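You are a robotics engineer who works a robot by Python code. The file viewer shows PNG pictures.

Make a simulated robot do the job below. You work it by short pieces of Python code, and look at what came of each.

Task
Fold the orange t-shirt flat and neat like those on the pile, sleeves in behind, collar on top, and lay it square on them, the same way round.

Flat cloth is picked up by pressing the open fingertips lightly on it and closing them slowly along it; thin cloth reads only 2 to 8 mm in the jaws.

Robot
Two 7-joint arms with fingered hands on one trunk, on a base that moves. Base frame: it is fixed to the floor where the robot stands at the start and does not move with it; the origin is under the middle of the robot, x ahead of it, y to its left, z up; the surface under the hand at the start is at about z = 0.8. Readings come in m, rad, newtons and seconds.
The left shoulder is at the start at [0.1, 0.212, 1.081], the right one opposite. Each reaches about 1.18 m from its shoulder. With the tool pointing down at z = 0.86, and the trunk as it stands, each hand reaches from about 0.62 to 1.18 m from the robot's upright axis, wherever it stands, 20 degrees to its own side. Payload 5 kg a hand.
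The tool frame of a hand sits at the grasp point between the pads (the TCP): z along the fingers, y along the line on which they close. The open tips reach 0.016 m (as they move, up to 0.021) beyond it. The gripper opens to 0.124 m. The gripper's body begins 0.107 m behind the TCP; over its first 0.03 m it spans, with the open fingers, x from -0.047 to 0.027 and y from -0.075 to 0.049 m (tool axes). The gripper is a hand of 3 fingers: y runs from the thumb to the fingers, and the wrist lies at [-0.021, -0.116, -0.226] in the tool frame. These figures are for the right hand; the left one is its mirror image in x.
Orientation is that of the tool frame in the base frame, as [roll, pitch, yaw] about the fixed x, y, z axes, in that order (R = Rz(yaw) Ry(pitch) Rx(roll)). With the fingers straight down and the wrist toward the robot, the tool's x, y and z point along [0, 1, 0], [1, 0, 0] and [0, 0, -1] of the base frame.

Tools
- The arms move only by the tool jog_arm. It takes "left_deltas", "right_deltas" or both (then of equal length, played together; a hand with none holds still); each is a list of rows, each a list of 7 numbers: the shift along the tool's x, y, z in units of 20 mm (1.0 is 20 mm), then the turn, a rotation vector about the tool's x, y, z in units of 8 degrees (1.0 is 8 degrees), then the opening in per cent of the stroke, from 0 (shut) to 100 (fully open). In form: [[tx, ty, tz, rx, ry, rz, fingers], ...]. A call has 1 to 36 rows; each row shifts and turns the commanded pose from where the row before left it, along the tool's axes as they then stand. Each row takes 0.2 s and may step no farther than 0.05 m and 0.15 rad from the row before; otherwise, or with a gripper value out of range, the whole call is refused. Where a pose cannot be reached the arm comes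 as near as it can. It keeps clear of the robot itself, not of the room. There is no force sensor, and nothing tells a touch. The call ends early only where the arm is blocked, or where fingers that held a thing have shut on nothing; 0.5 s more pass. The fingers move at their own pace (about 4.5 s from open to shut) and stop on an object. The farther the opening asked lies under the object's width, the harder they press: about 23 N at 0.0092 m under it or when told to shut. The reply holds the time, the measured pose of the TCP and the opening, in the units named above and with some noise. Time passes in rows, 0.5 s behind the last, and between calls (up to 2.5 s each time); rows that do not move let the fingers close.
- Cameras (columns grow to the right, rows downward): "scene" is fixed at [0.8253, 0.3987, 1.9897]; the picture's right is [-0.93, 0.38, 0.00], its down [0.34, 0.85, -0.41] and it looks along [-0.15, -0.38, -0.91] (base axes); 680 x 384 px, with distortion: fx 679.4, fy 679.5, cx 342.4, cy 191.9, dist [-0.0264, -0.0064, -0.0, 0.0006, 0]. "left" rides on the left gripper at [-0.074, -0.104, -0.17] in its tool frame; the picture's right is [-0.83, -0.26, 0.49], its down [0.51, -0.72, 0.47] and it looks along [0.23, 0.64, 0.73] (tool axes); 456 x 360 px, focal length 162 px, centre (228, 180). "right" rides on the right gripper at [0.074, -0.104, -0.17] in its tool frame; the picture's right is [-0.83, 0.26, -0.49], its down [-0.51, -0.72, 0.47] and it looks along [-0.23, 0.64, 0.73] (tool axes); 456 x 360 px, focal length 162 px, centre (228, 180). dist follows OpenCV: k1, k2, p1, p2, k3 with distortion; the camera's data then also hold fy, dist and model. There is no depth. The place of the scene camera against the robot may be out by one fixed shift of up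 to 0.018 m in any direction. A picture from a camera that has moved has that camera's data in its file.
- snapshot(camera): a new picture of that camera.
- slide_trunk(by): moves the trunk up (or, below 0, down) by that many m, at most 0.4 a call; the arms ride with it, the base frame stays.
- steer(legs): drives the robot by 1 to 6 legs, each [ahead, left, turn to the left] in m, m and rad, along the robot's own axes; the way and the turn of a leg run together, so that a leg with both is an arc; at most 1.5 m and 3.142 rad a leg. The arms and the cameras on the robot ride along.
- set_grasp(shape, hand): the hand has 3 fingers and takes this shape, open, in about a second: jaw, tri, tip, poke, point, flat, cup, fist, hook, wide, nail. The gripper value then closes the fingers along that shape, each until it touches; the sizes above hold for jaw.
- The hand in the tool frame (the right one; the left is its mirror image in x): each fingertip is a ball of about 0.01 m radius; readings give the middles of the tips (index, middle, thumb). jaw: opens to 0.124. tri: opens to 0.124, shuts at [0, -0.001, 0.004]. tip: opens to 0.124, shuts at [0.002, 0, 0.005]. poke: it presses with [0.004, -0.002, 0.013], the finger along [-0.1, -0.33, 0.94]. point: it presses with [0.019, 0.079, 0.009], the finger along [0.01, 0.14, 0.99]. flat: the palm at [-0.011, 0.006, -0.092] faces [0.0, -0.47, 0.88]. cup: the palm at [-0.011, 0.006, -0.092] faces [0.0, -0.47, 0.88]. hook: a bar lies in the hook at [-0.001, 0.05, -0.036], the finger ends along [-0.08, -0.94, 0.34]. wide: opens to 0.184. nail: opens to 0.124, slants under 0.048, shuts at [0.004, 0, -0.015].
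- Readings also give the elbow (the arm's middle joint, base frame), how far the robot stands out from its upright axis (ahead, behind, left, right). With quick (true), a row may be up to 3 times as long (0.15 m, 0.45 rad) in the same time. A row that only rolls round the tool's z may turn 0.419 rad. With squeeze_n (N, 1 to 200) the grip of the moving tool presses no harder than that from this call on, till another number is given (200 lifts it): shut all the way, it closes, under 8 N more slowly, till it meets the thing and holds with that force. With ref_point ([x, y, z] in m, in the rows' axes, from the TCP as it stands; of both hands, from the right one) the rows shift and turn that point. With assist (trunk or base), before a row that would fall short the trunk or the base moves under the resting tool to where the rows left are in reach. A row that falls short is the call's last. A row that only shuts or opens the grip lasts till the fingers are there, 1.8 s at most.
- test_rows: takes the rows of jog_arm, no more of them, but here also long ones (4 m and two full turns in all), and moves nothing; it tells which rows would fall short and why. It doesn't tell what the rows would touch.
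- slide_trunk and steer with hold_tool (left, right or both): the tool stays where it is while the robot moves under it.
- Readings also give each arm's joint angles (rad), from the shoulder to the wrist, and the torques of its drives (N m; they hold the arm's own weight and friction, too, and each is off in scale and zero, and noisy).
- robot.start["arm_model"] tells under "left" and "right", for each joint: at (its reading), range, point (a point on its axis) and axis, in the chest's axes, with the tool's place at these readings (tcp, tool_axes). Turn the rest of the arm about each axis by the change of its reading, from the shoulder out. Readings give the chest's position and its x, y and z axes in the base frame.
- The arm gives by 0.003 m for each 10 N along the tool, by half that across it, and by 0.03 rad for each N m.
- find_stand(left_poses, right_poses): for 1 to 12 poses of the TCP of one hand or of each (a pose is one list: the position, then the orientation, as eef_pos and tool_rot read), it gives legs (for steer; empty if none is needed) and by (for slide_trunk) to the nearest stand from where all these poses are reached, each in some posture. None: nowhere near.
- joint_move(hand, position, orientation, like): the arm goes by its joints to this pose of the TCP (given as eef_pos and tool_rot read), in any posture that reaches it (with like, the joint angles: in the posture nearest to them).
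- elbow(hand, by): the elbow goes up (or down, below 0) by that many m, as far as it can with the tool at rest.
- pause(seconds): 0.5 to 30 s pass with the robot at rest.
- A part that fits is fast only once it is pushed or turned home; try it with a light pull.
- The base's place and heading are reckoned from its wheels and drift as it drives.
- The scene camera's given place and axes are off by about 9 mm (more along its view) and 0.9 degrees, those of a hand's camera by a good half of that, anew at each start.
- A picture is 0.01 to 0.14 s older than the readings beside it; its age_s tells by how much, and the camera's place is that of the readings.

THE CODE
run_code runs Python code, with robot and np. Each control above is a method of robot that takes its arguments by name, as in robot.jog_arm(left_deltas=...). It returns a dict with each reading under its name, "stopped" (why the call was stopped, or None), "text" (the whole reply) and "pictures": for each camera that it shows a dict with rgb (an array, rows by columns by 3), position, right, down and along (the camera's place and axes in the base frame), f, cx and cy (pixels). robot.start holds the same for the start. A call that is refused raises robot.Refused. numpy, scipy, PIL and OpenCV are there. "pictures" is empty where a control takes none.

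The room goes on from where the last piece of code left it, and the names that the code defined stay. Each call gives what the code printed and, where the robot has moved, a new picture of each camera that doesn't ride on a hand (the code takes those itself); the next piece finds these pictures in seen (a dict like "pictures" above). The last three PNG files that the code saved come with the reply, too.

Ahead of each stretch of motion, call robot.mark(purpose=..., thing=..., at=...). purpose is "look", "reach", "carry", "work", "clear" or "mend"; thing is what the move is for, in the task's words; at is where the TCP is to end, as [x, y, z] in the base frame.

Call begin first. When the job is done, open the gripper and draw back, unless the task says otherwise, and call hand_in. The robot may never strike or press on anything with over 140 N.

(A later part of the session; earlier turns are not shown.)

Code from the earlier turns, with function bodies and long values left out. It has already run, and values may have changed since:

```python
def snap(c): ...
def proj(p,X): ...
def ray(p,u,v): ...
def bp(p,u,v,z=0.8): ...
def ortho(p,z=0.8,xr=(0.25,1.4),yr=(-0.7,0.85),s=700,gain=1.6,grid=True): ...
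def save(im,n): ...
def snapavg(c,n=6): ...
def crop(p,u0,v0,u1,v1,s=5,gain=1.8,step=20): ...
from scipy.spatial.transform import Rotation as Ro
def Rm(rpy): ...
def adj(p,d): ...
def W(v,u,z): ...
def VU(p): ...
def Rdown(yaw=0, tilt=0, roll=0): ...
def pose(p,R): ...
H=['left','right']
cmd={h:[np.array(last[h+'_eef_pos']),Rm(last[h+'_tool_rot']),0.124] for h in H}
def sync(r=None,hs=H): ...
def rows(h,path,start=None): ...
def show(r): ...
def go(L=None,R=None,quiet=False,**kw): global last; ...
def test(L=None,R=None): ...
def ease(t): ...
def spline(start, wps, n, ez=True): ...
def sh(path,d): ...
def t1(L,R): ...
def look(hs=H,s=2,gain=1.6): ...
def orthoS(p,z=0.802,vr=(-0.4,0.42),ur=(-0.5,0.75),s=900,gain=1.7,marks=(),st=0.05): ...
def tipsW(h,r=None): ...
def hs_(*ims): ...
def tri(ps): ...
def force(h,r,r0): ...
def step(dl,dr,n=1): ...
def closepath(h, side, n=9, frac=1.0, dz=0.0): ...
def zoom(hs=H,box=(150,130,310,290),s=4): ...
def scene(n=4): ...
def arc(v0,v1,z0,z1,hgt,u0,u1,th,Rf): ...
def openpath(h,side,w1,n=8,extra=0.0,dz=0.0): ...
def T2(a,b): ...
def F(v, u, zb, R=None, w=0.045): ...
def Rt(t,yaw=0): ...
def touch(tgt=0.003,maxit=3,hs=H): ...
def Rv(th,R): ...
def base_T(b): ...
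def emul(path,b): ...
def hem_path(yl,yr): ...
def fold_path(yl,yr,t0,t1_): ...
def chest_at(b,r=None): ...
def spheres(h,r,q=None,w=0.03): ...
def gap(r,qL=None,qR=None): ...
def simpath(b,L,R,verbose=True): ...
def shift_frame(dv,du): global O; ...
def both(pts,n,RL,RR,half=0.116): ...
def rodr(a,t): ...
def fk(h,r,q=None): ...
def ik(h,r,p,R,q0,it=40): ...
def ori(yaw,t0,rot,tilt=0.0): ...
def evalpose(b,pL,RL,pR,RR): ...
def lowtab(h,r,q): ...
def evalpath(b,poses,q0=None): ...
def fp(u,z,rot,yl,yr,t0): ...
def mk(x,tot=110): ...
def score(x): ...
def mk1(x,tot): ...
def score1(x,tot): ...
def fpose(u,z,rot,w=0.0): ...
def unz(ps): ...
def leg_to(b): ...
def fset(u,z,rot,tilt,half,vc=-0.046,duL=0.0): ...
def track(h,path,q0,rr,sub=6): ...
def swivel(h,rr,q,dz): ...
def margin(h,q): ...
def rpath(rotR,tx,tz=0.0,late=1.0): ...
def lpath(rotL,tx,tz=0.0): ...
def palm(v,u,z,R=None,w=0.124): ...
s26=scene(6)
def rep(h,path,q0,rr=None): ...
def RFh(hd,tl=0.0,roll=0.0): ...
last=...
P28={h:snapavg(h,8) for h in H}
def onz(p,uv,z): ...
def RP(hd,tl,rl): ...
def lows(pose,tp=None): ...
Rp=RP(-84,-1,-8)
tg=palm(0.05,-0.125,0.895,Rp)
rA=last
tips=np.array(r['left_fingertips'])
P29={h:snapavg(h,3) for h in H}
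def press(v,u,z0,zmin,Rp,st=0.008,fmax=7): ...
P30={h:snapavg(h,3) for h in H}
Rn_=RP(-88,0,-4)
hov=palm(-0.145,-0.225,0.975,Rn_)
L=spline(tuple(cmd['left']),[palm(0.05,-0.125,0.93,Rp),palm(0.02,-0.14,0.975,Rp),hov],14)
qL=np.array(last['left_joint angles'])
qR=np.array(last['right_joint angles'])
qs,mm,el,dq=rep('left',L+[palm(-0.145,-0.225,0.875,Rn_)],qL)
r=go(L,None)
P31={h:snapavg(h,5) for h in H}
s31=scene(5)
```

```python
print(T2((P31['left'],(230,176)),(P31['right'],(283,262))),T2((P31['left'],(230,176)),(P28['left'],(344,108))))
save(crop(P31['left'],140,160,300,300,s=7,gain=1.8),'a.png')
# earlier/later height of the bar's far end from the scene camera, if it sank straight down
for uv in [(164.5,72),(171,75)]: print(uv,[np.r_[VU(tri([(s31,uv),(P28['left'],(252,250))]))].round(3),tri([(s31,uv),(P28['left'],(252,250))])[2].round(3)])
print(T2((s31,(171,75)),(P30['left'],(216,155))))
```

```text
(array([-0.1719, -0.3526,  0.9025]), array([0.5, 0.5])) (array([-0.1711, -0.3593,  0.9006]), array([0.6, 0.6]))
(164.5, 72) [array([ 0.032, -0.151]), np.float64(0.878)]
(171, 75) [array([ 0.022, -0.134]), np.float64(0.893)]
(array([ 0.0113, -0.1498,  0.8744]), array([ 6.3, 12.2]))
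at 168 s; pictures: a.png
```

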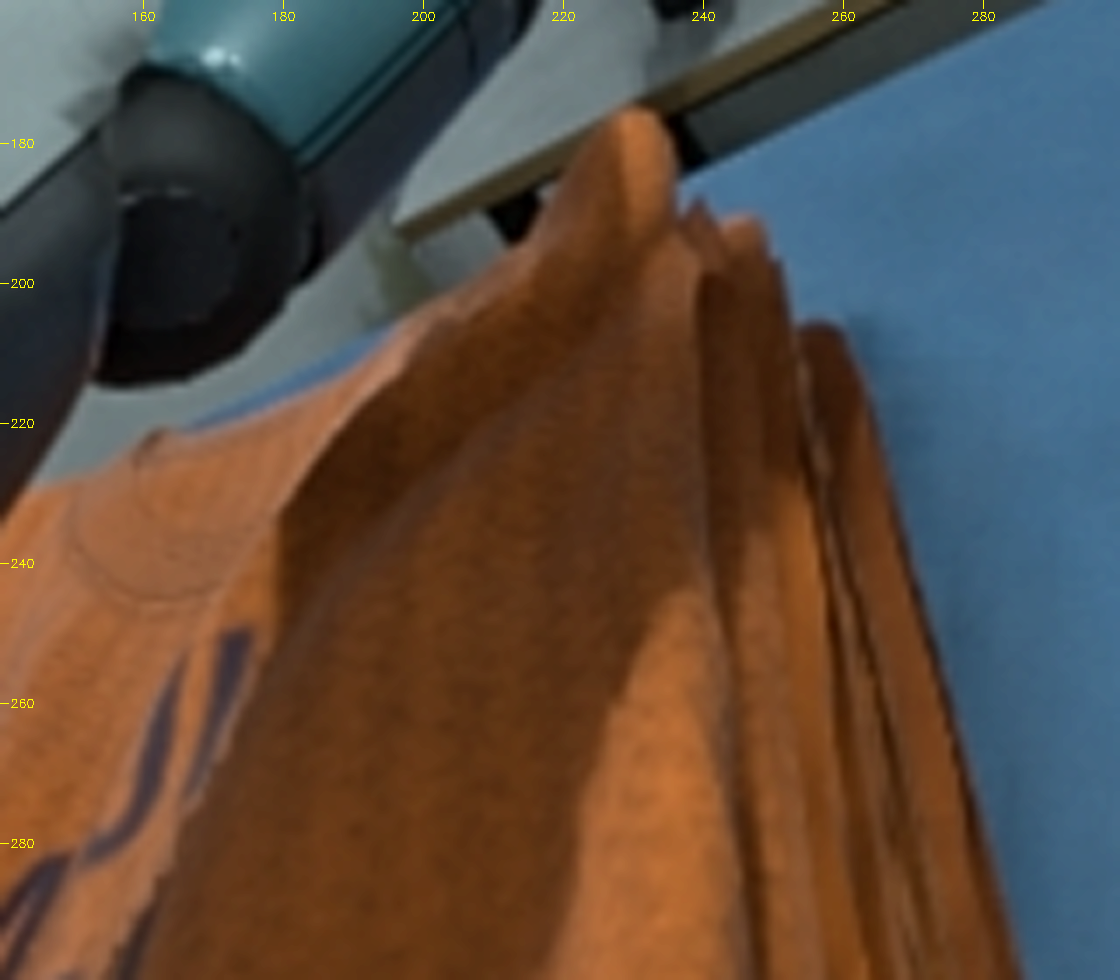

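```python
tg=palm(-0.148,-0.24,0.893,Rn_)
L=spline(tuple(cmd['left']),[palm(-0.141,-0.238,0.925,Rn_),tg],8)
robot.mark(purpose='work',thing='orange t-shirt',at=palm(-0.148,-0.24,0.877,Rn_)[0].tolist())
rA=last; r=go(L,None); print(force('left',r,rA))
zf=press(-0.148,-0.24,0.893,0.866,Rn_,st=0.009)
P32={h:snapavg(h,3) for h in H}
save(hs_(*[crop(P32[h],0,0,456,360,s=2,gain=1.5,step=40) for h in H]),'c.png')
```

```text
t 169.7 stopped None
left [ 0.69   -0.544   0.8111] err [ 0.3417 -0.6258  1.1265] rot [-0.0017  0.0042  0.0003] w 0.0 vu [-0.1632 -0.2792]
right [ 0.6253 -0.739   1.0915] err [-0.7081  0.4553  1.5   ] rot [-0.0043 -0.0013  0.0033] w 0.1181 vu [-0.2407 -0.4695]
(array([ 4.4713, -2.443 , -2.6437]), array([ 0.28,  0.29, -1.15,  2.22, -0.03, -0.23,  0.01]))
z 0.884 e 0.0002 F [-0.1  0.2  1.3] rot [-0.002  0.003  0.002] dt [-0.57  0.16 -0.68 -0.46 -0.16 -0.08  0.  ] [-0.0303 -0.0149 -0.0577]
z 0.875 e 0.0009 F [0.  0.8 2.7] rot [0.004 0.005 0.002] dt [-1.55 -0.07 -1.26 -0.76 -0.17 -0.3  -0.03] [-0.0303 -0.0249 -0.0577]
z 0.866 e 0.0061 F [ 0.5  0.9 13.8] rot [0.019 0.009 0.003] dt [-7.97  1.46 -6.39 -4.4  -1.24 -1.31 -0.27] [-0.0308 -0.0243 -0.0577]
at 172 s; pictures: scene, c.png
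```

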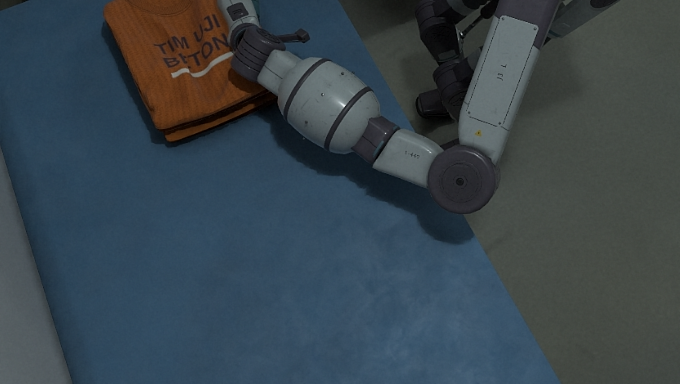

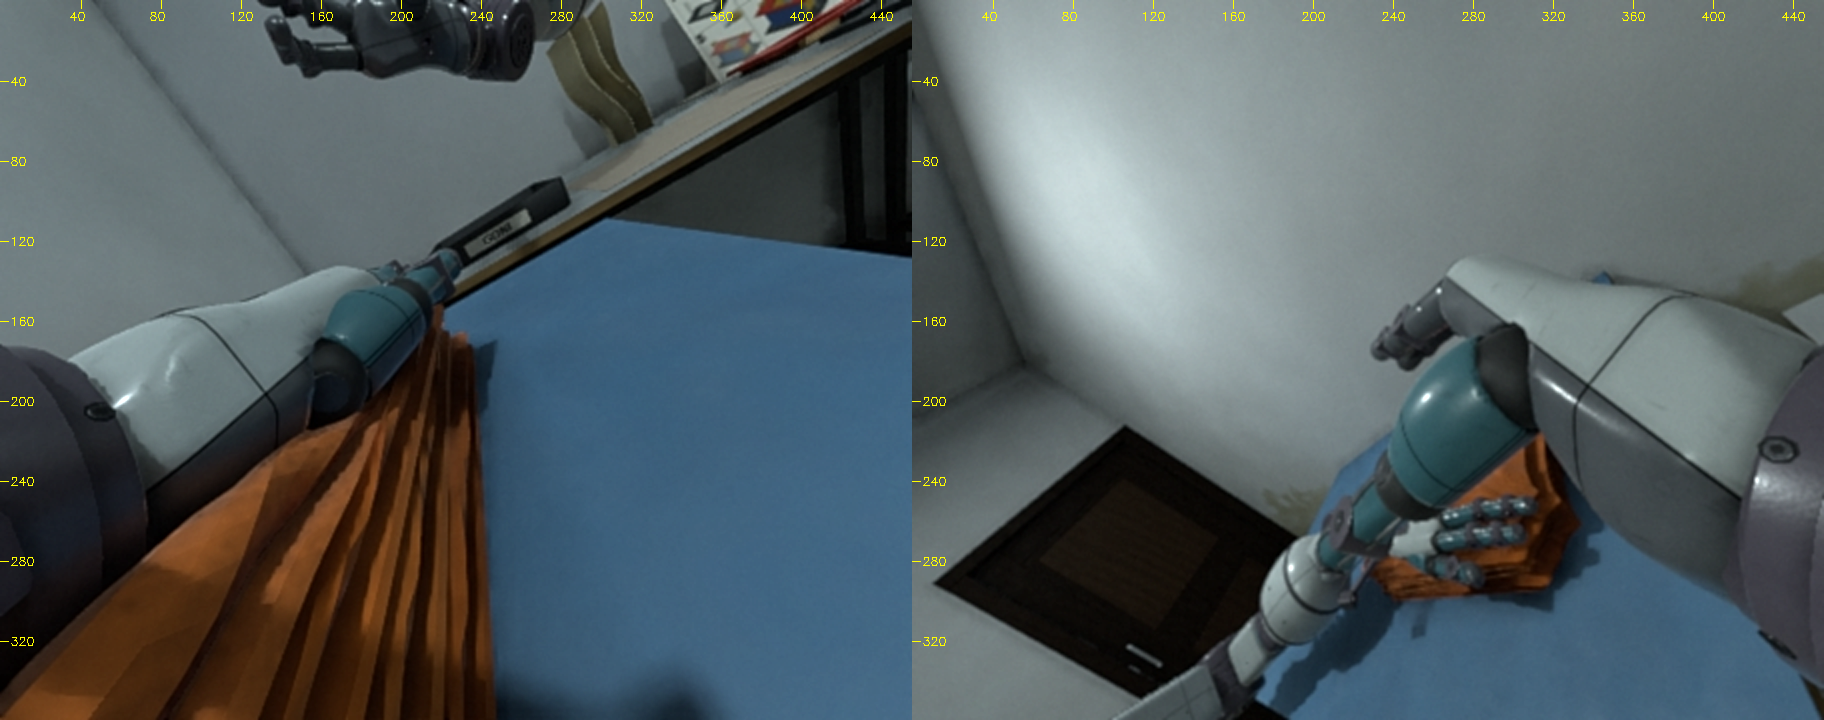

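```python
hov=palm(-0.125,-0.10,1.0,Rn_)
L=spline(tuple(cmd['left']),[palm(-0.148,-0.24,0.92,Rn_),palm(-0.143,-0.21,0.975,Rn_),hov],12)
print(t1(L,None))
robot.mark(purpose='work',thing='orange t-shirt',at=hov[0].tolist())
r=go(L,None)
P33={h:snapavg(h,6) for h in H}; s33=scene(5)
save(crop(P33['left'],0,120,400,360,s=4,gain=1.7),'a.png')
save(crop(P33['right'],215,200,345,310,s=8,gain=1.9),'b.png')
save(hs_(crop(s26,80,0,300,160,s=4,gain=1.5),crop(s33,80,0,300,160,s=4,gain=1.5)),'c.png')
```

```text
every row is in reach
t 177.2 stopped None
left [ 0.703  -0.4017  0.9186] err [-0.3294  0.4577  1.6265] rot [-0.0016  0.0032  0.002 ] w 0.0 vu [-0.1408 -0.1381]
right [ 0.6252 -0.739   1.0914] err [-0.8081  0.4553  1.4   ] rot [-0.0043 -0.0013  0.0033] w 0.1181 vu [-0.2408 -0.4695]
at 178 s; pictures: scene, a.png, b.png, c.png
```

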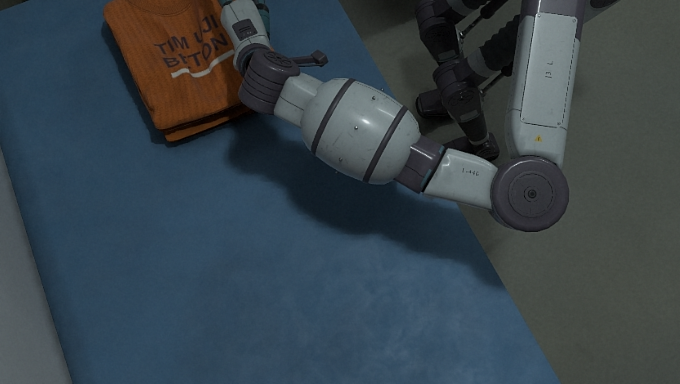

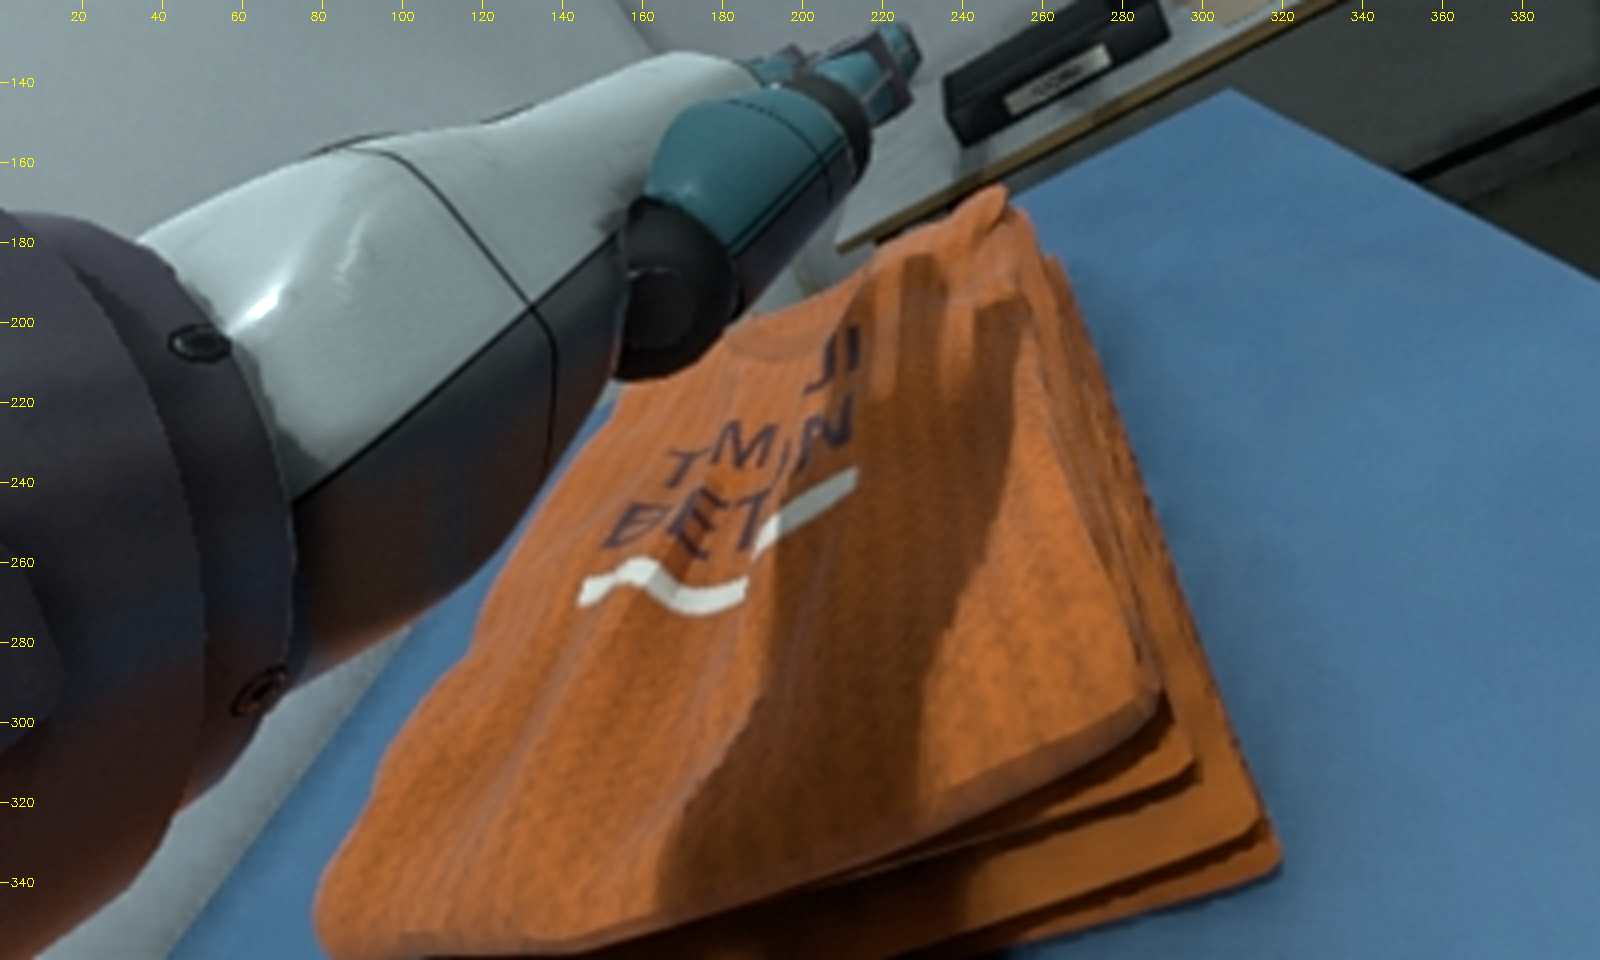

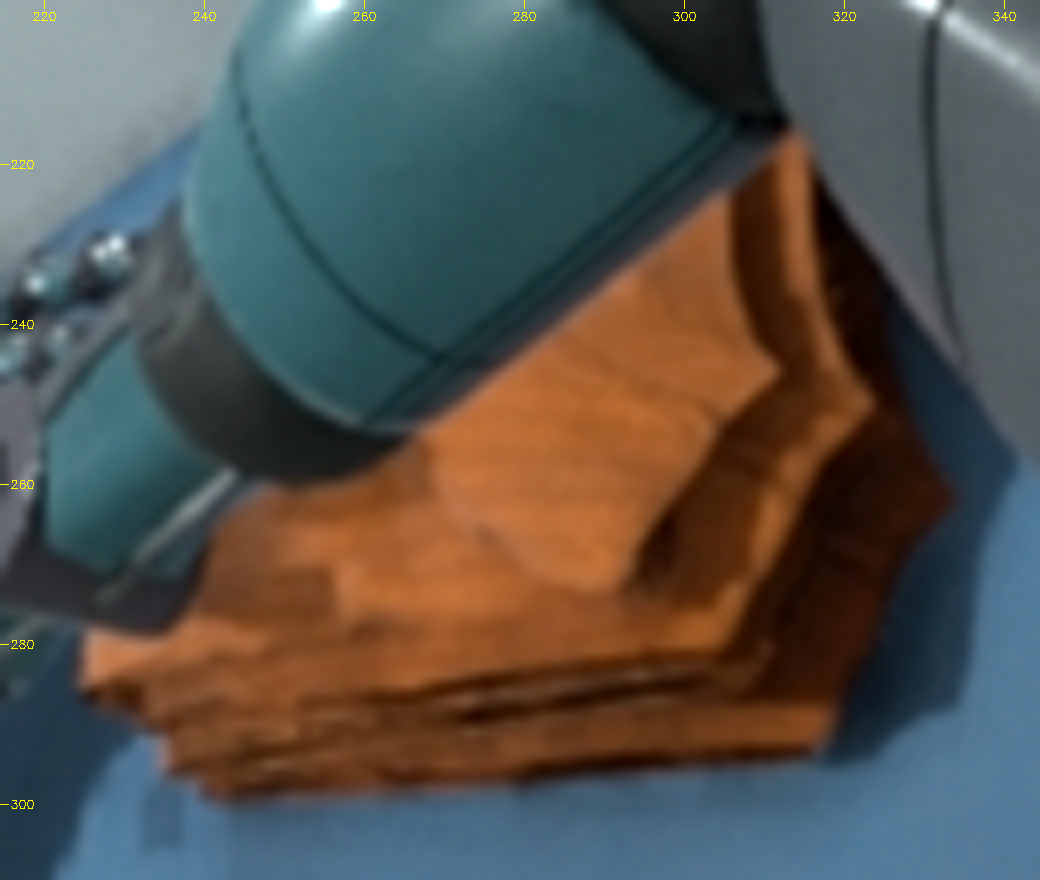

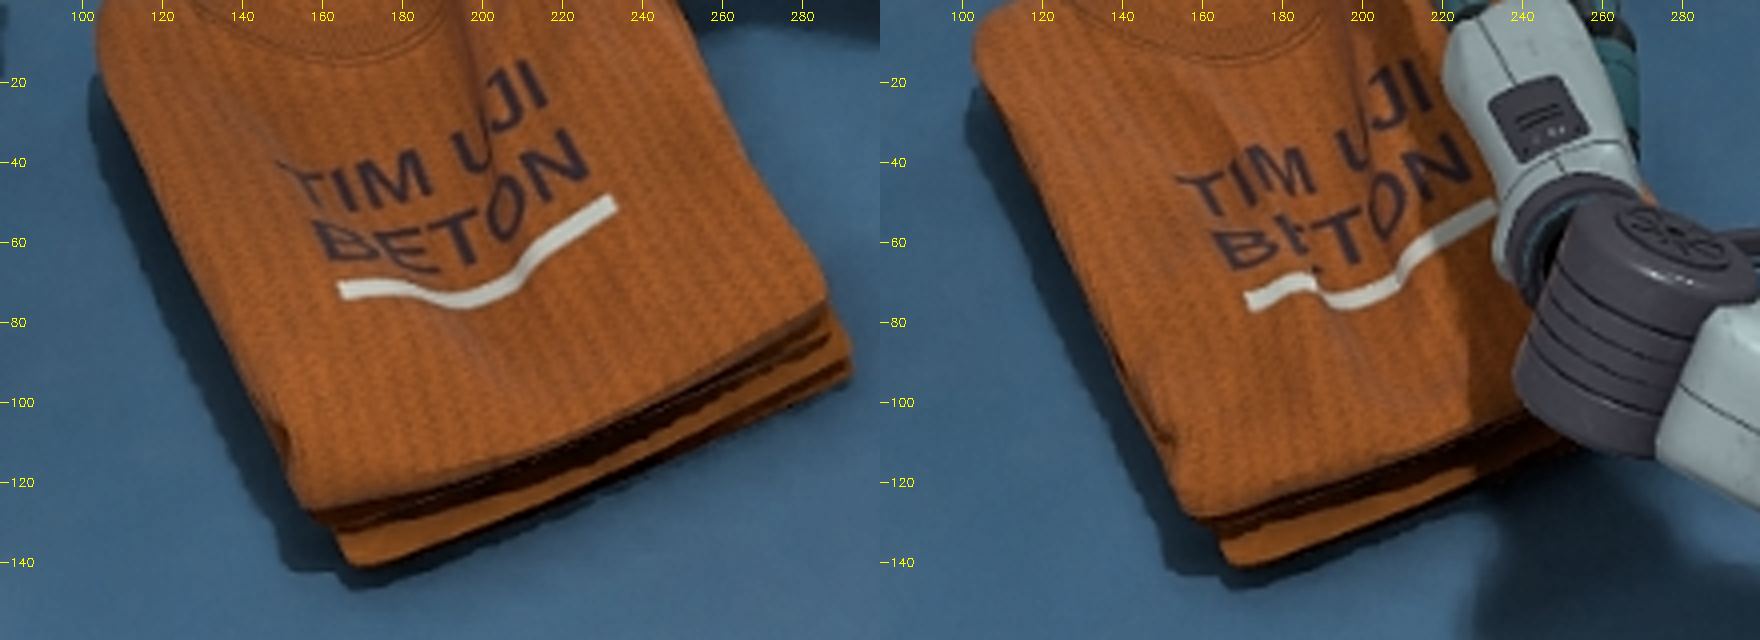

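```python
pl=P33['left']; pr=P33['right']
for nm,a,b in [('bar far',(171.5,75),(145,267.5)),('bar ridge',(186,70),(159,262)),('valley',(195,75),(174,270)),('bar near ridge',(213,63),(192,250)),('bar near',(233,51),(213,239)),('I top',(211,15),(213,202)),('J bottom',(202,31),(202,217)),('T far',(160,44),(170,233)),('N bottom',(226,44),(211,231)),('collar front',(167,15.5),(190,210))]:
    print(nm,T2((s33,a),(pl,b)))
print('near shoulder',T2((pl,(249,166)),(pr,(291,273))))
print('near fold corner',T2((pl,(287,291)),(pr,(224.5,284))))
print('far fold corner',T2((s33,(157,125)),(pl,(79,346))))
print('pile corner',T2((s33,(168,139)),(pl,(100,400))))
o=orthoS(s33,z=0.875,vr=(-0.25,0.17),ur=(-0.45,0.03),s=1800,gain=1.6)
o2=orthoS(pl,z=0.875,vr=(-0.25,0.17),ur=(-0.45,0.03),s=1800,gain=1.6)
save(hs_(o,o2),'a.png')
```

```text
bar far (array([ 0.0214, -0.1347,  0.8893]), array([1. , 1.4]))
bar ridge (array([-0.0079, -0.1337,  0.8891]), array([1.2, 1.6]))
valley (array([-0.0205, -0.131 ,  0.8666]), array([1. , 1.4]))
bar near ridge (array([-0.0628, -0.1357,  0.8806]), array([2.9, 4. ]))
bar near (array([-0.106 , -0.1339,  0.89  ]), array([1. , 1.5]))
I top (array([-0.0973, -0.227 ,  0.8962]), array([0.3, 0.3]))
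J bottom (array([-0.0691, -0.2079,  0.8863]), array([1.1, 1.2]))
T far (array([ 0.0174, -0.2191,  0.879 ]), array([0.3, 0.3]))
N bottom (array([-0.0995, -0.1545,  0.8896]), array([0.5, 0.7]))
collar front (array([-0.0177, -0.2763,  0.8803]), array([0.5, 0.4]))
near shoulder (array([-0.1798, -0.3525,  0.8797]), array([0.9, 1.2]))
near fold corner (array([-0.1785, -0.0537,  0.8808]), array([6.9, 1.9]))
far fold corner (array([ 0.0838, -0.0518,  0.881 ]), array([2.7, 5.6]))
pile corner (array([ 0.0753, -0.0305,  0.8328]), array([3.6, 8.7]))
at 178 s; pictures: a.png
```

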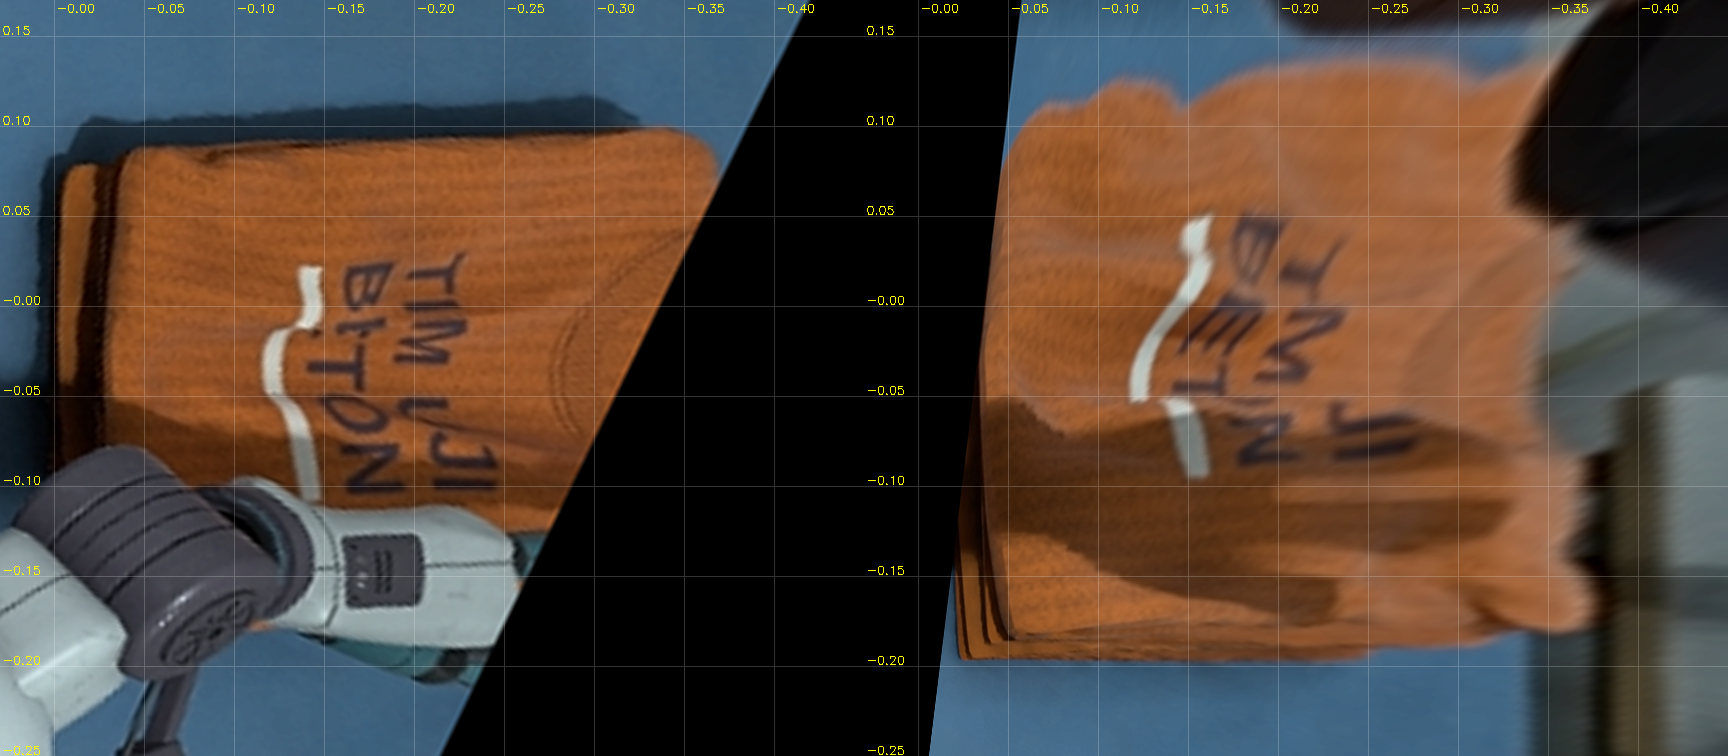

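```python
Rm_=RP(-90,-1,-4)
tg=palm(-0.107,-0.125,0.883,Rm_)
print(lows(tg))
L=spline(tuple(cmd['left']),[palm(-0.099,-0.125,0.915,Rm_),tg],10)
robot.mark(purpose='work',thing='orange t-shirt',at=palm(-0.107,-0.125,0.872,Rm_)[0].tolist())
rA=last; r=go(L,None); print(force('left',r,rA))
zf=press(-0.107,-0.125,0.883,0.866,Rm_,st=0.008)
```

```text
{'palm': [-0.107, -0.125, 0.883], 'idx': [-0.134, -0.254, 0.869], 'mid': [-0.103, -0.267, 0.874], 'th': [-0.169, -0.197, 0.878], 'cam': [-0.191, 0.009, 0.886], 'wrist': [-0.093, 0.047, 0.89]}
t 180.3 stopped None
left [ 0.7224 -0.4267  0.8028] err [0.7287 0.1754 2.1506] rot [-0.0021 -0.002  -0.0009] w 0.0 vu [-0.1231 -0.1643]
right [ 0.6253 -0.7391  1.0914] err [-0.7081  0.3553  1.4   ] rot [-0.0043 -0.0013  0.0033] w 0.1181 vu [-0.2407 -0.4696]
(array([ 3.9627,  2.2553, -0.3362]), array([-0.75, -1.74, -2.17,  2.3 , -0.06, -0.77, -0.18]))
z 0.875 e 0.0028 F [ 1.  -1.6  4.9] rot [ 0.001 -0.003  0.001] dt [-2.84  1.26 -2.87 -1.65 -0.98 -0.32 -0.09] [-0.031  -0.0251 -0.0578]
at 181 s; pictures: scene
```

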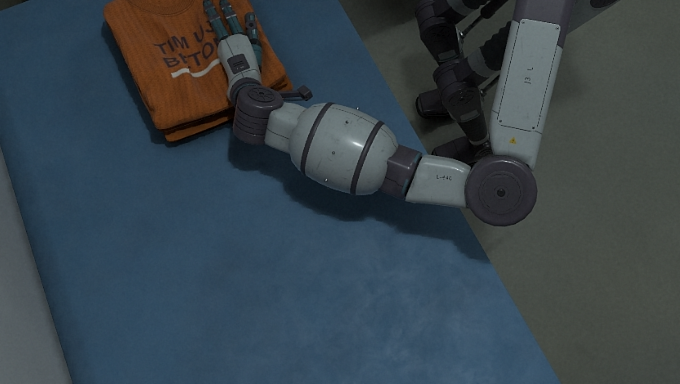

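```python
Re=RP(-78,14,0)
end=palm(-0.12,0.12,1.09,Re)
L=spline(tuple(cmd['left']),[palm(-0.107,-0.125,0.925,Rm_),palm(-0.108,-0.08,1.0,RP(-88,3,-3)),end],15)
qL=np.array(last['left_joint angles']); qs,mm,el,dq=rep('left',L,qL); print(mm,dq,el[-1].round(3),qs[-1].round(2),lows(end))
tt=t1(L,None); print(tt)
if tt.startswith('every row is in reach') and mm[0]>0.05:
    robot.mark(purpose='clear',thing='orange t-shirt',at=end[0].tolist())
    r=go(L,None)
    P34={h:snapavg(h,6) for h in H}; s34=scene(6)
    save(crop(P34['left'],140,110,400,330,s=5,gain=1.7),'a.png')
    save(crop(P34['right'],215,200,345,310,s=8,gain=1.9),'b.png')
    save(hs_(crop(s26,80,0,300,160,s=4,gain=1.5),crop(s34,80,0,300,160,s=4,gain=1.5)),'c.png')
```

```text
(np.float64(0.48), 4) 0.07204711444590006 [0.283 0.206 1.232] [ 1.01  1.65 -0.57  2.    2.35 -0.89 -1.05] {'palm': [-0.12, 0.12, 1.09], 'idx': [-0.12, -0.006, 1.041], 'mid': [-0.088, -0.014, 1.045], 'th': [-0.166, 0.039, 1.062], 'cam': [-0.229, 0.225, 1.121], 'wrist': [-0.142, 0.27, 1.14]}
every row is in reach
t 186.8 stopped None
left [ 0.7005 -0.1622  1.0014] err [-0.0655 -0.4771  2.0972] rot [-0.0039  0.0017  0.0054] w 0.0 vu [-0.1274  0.101 ]
right [ 0.6254 -0.7391  1.0913] err [-0.6081  0.3553  1.3   ] rot [-0.0063 -0.0017  0.0032] w 0.1181 vu [-0.2406 -0.4696]
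at 187 s; pictures: scene, a.png, b.png, c.png
```

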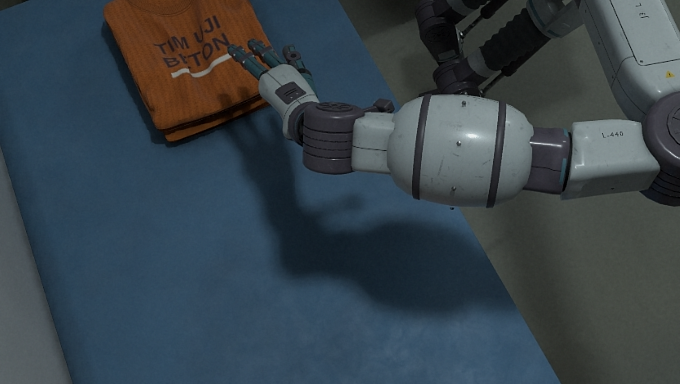

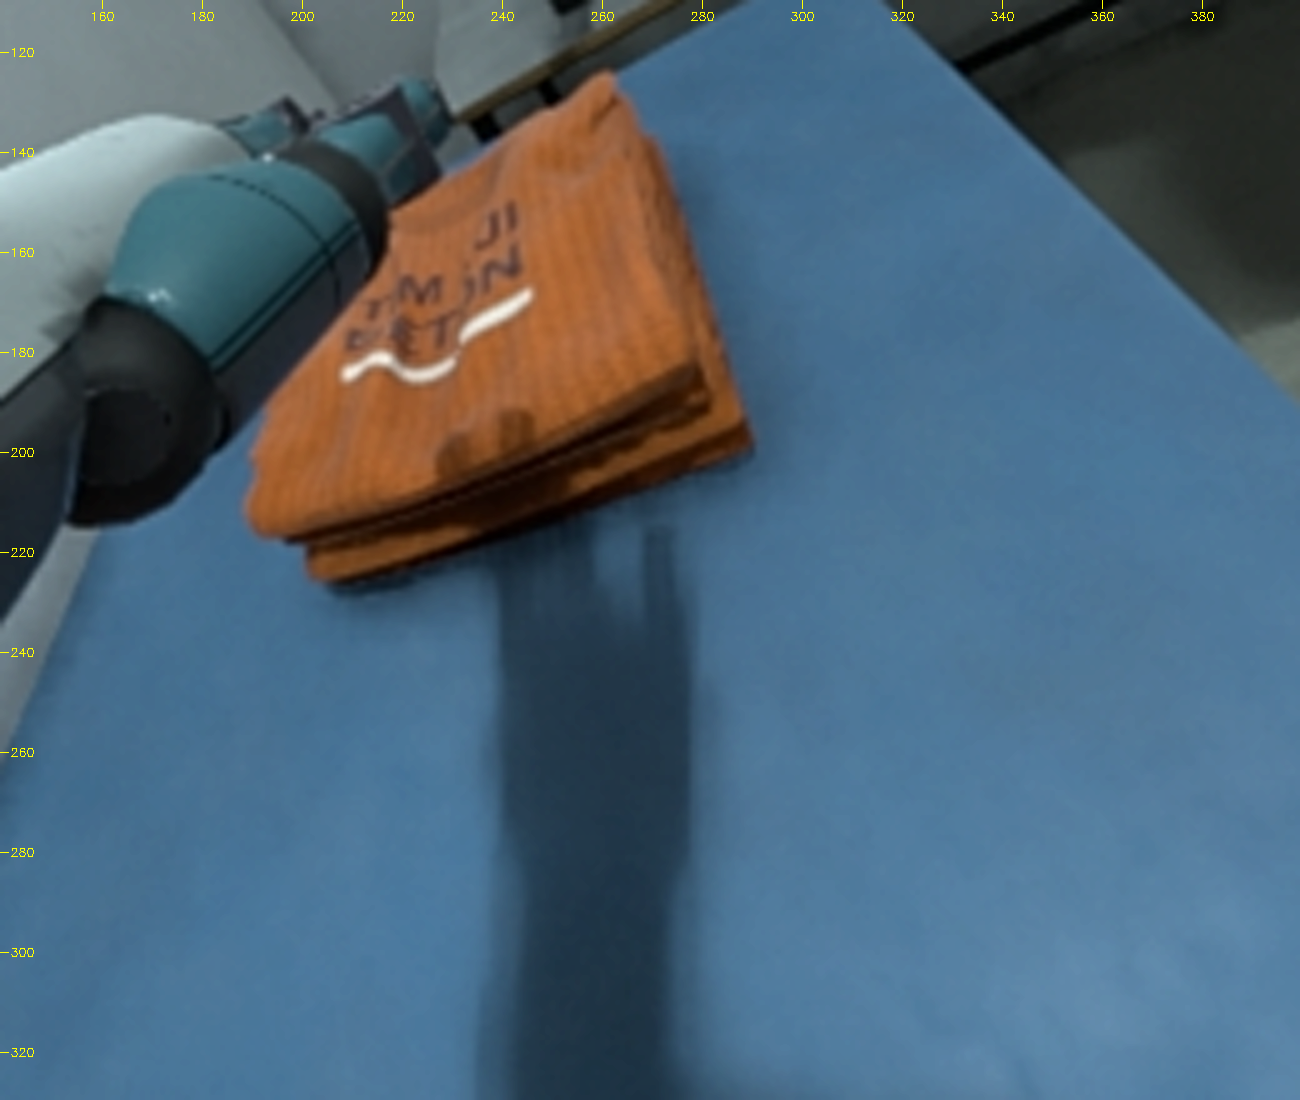

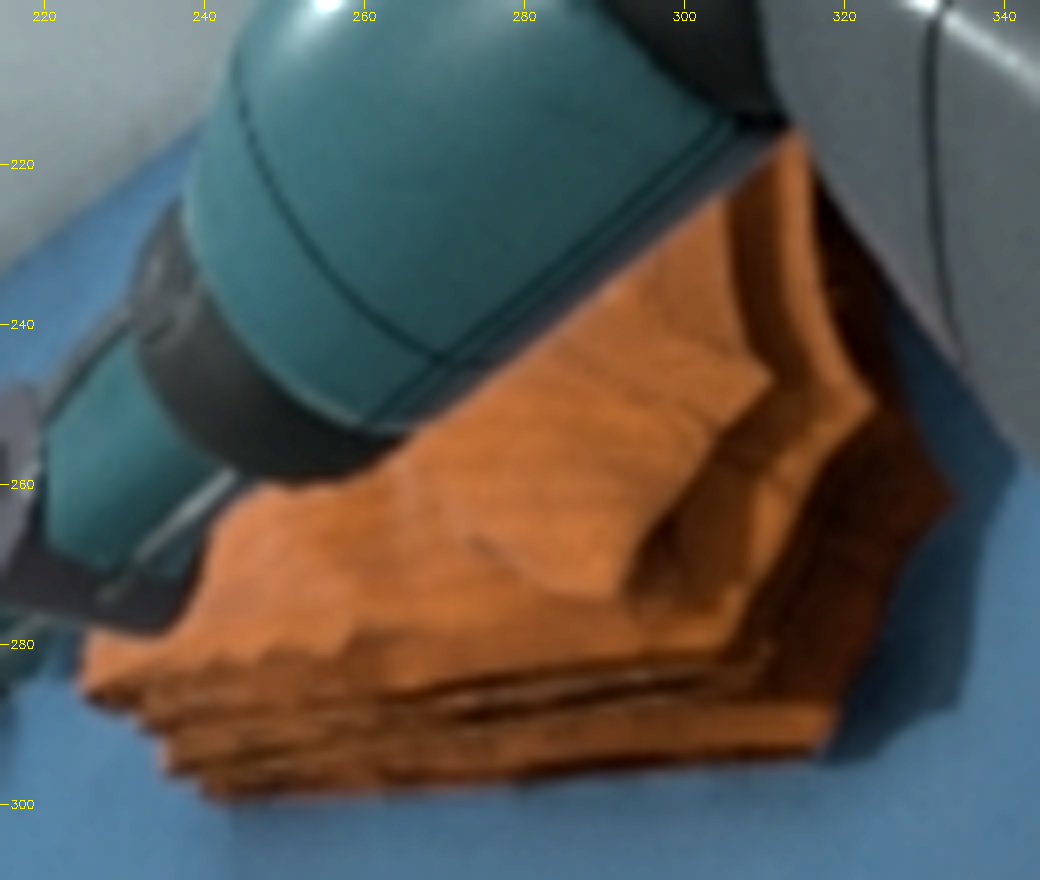

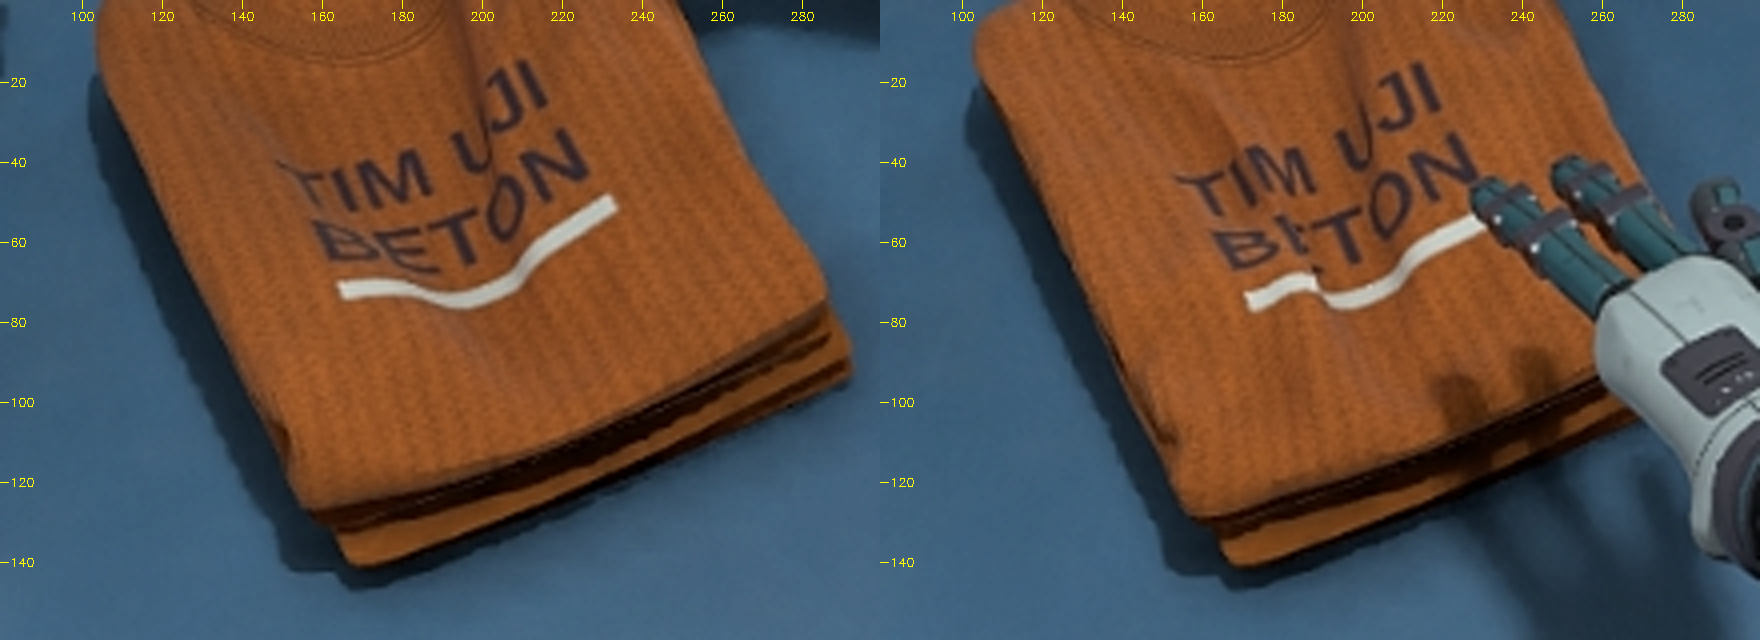

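```python
pl=P34['left']; pr=P34['right']
for nm,a,b in [('bar far',(171.5,75),(208,184)),('bar ridge',(186,70),(216,181)),('valley',(196,75),(224,184.5)),('I top',(213,15),(242,150)),('J bottom',(204,31),(236,158)),('N bottom',(229,44),(243.5,163.5)),('collar front',(167,15.5),(229,154.5)),('far fold corner',(157,125),(190,212)),('pile corner',(168,139),(202,224))]:
    print(nm,T2((s34,a),(pl,b)))
print('near shoulder',T2((pl,(261,124)),(pr,(291,274))))
print('near fold corner',T2((pl,(278.5,181)),(pr,(224.5,284))))
print('pile bottom near corner',T2((pl,(290,199)),(pr,(240.5,299))))
print(last['left_grip_width'],last['left_shape'],last['left_fingertips'],last['right_grip_width'])
save(crop(pl,180,115,300,235,s=9,gain=1.8),'a.png')
```

```text
bar far (array([ 0.0216, -0.1311,  0.8917]), array([0.2, 0.1]))
bar ridge (array([-0.0074, -0.1309,  0.8897]), array([0.1, 0.1]))
valley (array([-0.0219, -0.1273,  0.8677]), array([0.2, 0.1]))
I top (array([-0.1004, -0.2292,  0.8895]), array([0.6, 0.4]))
J bottom (array([-0.0729, -0.2078,  0.8833]), array([0.8, 0.5]))
N bottom (array([-0.1039, -0.149 ,  0.892 ]), array([0., 0.]))
collar front (array([-0.0222, -0.3036,  0.8533]), array([1.8, 0.9]))
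far fold corner (array([ 0.0824, -0.0504,  0.8813]), array([2.2, 1.5]))
pile corner (array([ 0.0765, -0.0406,  0.8307]), array([0.5, 0.3]))
near shoulder (array([-0.1801, -0.3512,  0.8786]), array([0.9, 1.7]))
near fold corner (array([-0.1765, -0.0479,  0.878 ]), array([2.5, 1.9]))
pile bottom near corner (array([-0.1826, -0.0471,  0.8041]), array([0.4, 0.3]))
0.0 flat [[-0.0161, 0.1193, -0.0292], [0.0149, 0.1313, -0.0242], [-0.0516, 0.0694, -0.0582]] 0.1181
at 187 s; pictures: a.png
```

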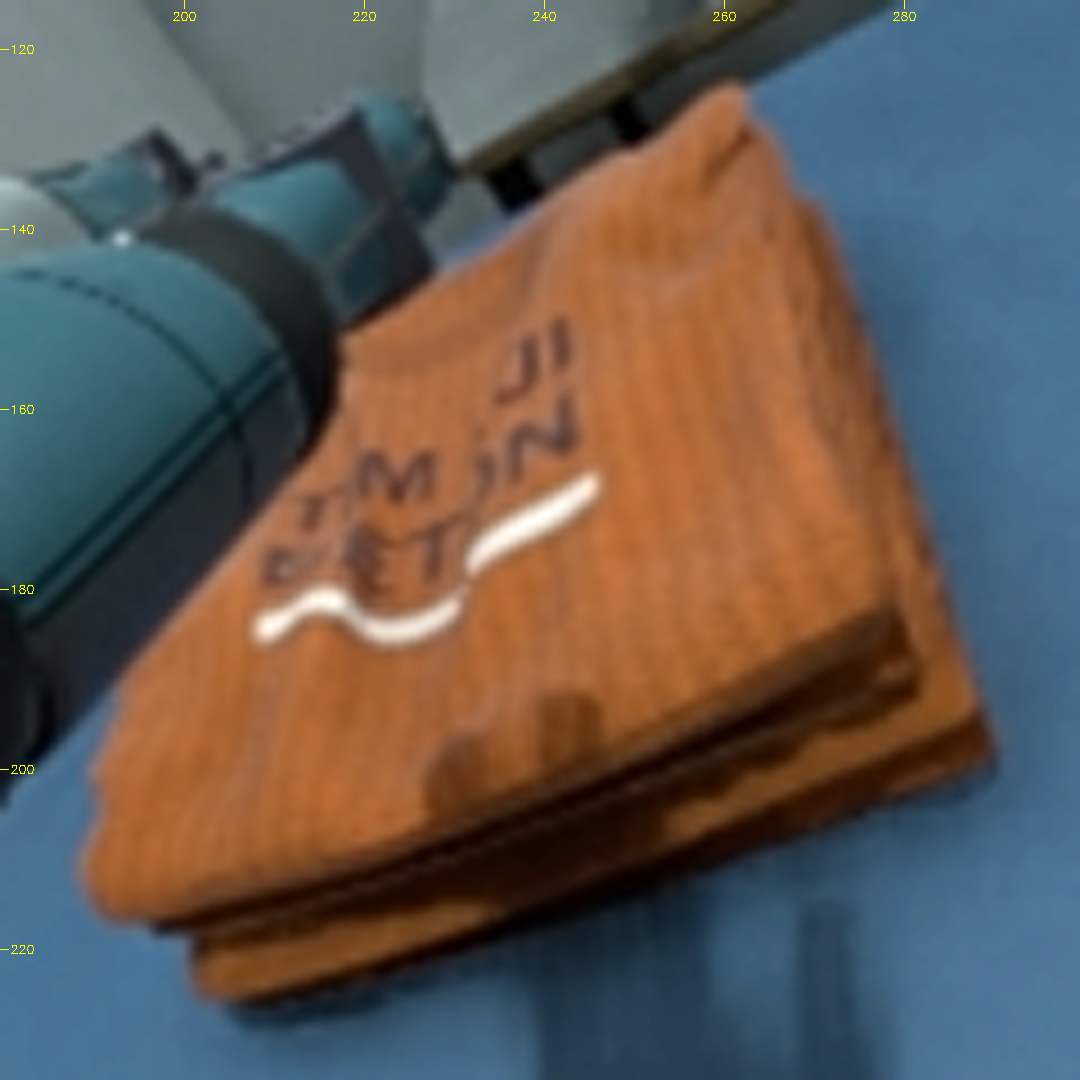

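```python
robot.mark(purpose='clear',thing='orange t-shirt',at=last['left_eef_pos'])
last=robot.set_grasp(shape='jaw',hand='left'); print(last['left_grip_width'],last['right_grip_width'],last['stopped'])
s35=scene(6)
save(hs_(crop(s34,80,0,300,160,s=4,gain=1.5),crop(s35,80,0,300,160,s=4,gain=1.5)),'c.png')
```

```text
0.12 0.1181 None
at 189 s; pictures: scene, c.png
```

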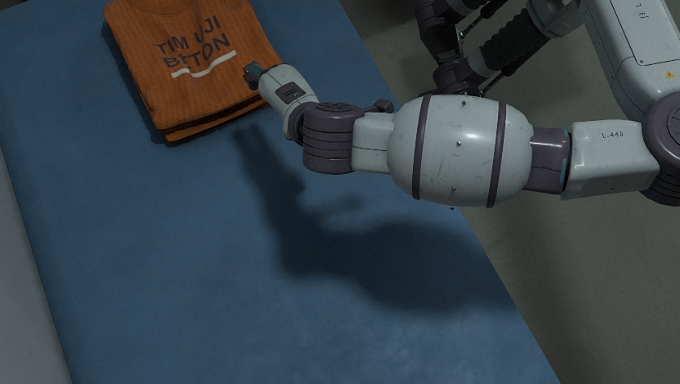

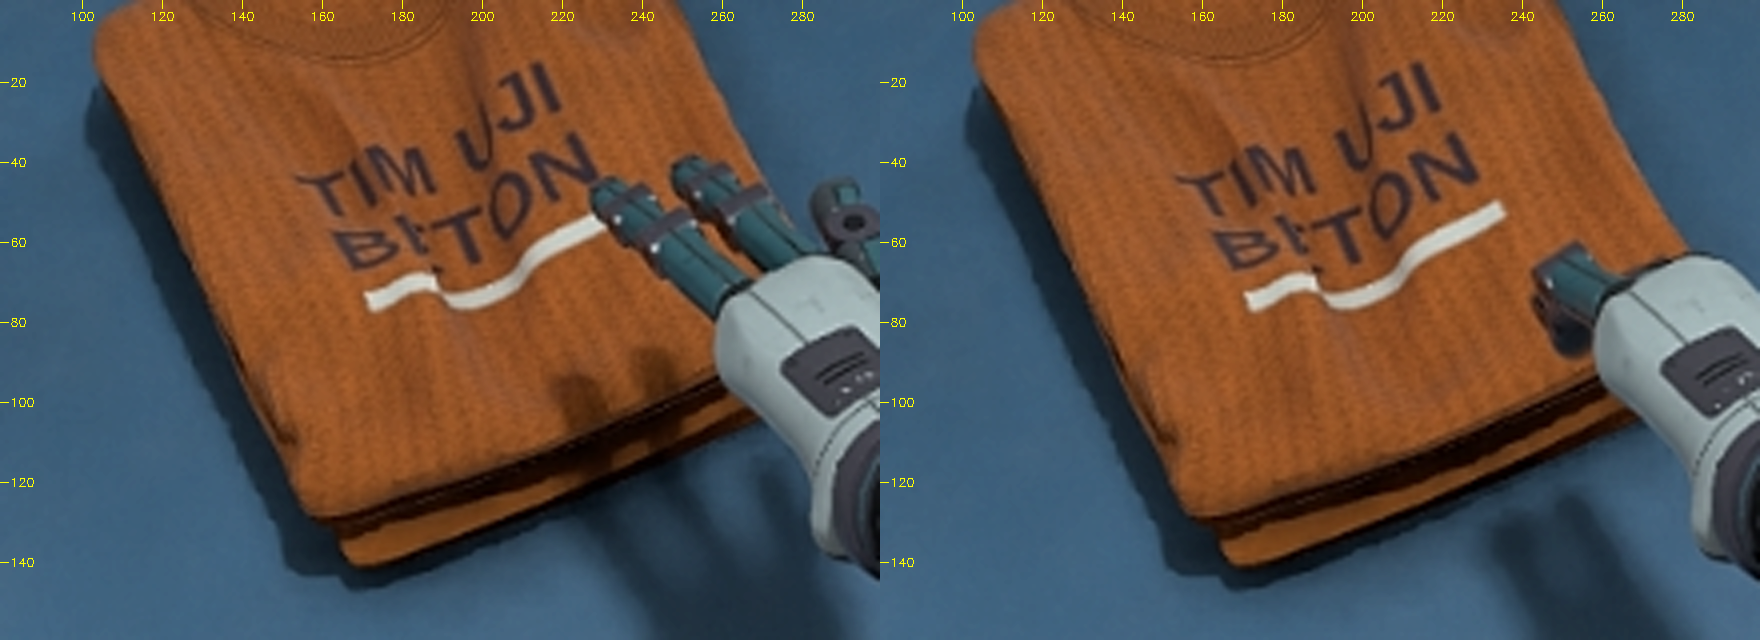

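Request:
hand_in()

```text
Handed in.
```

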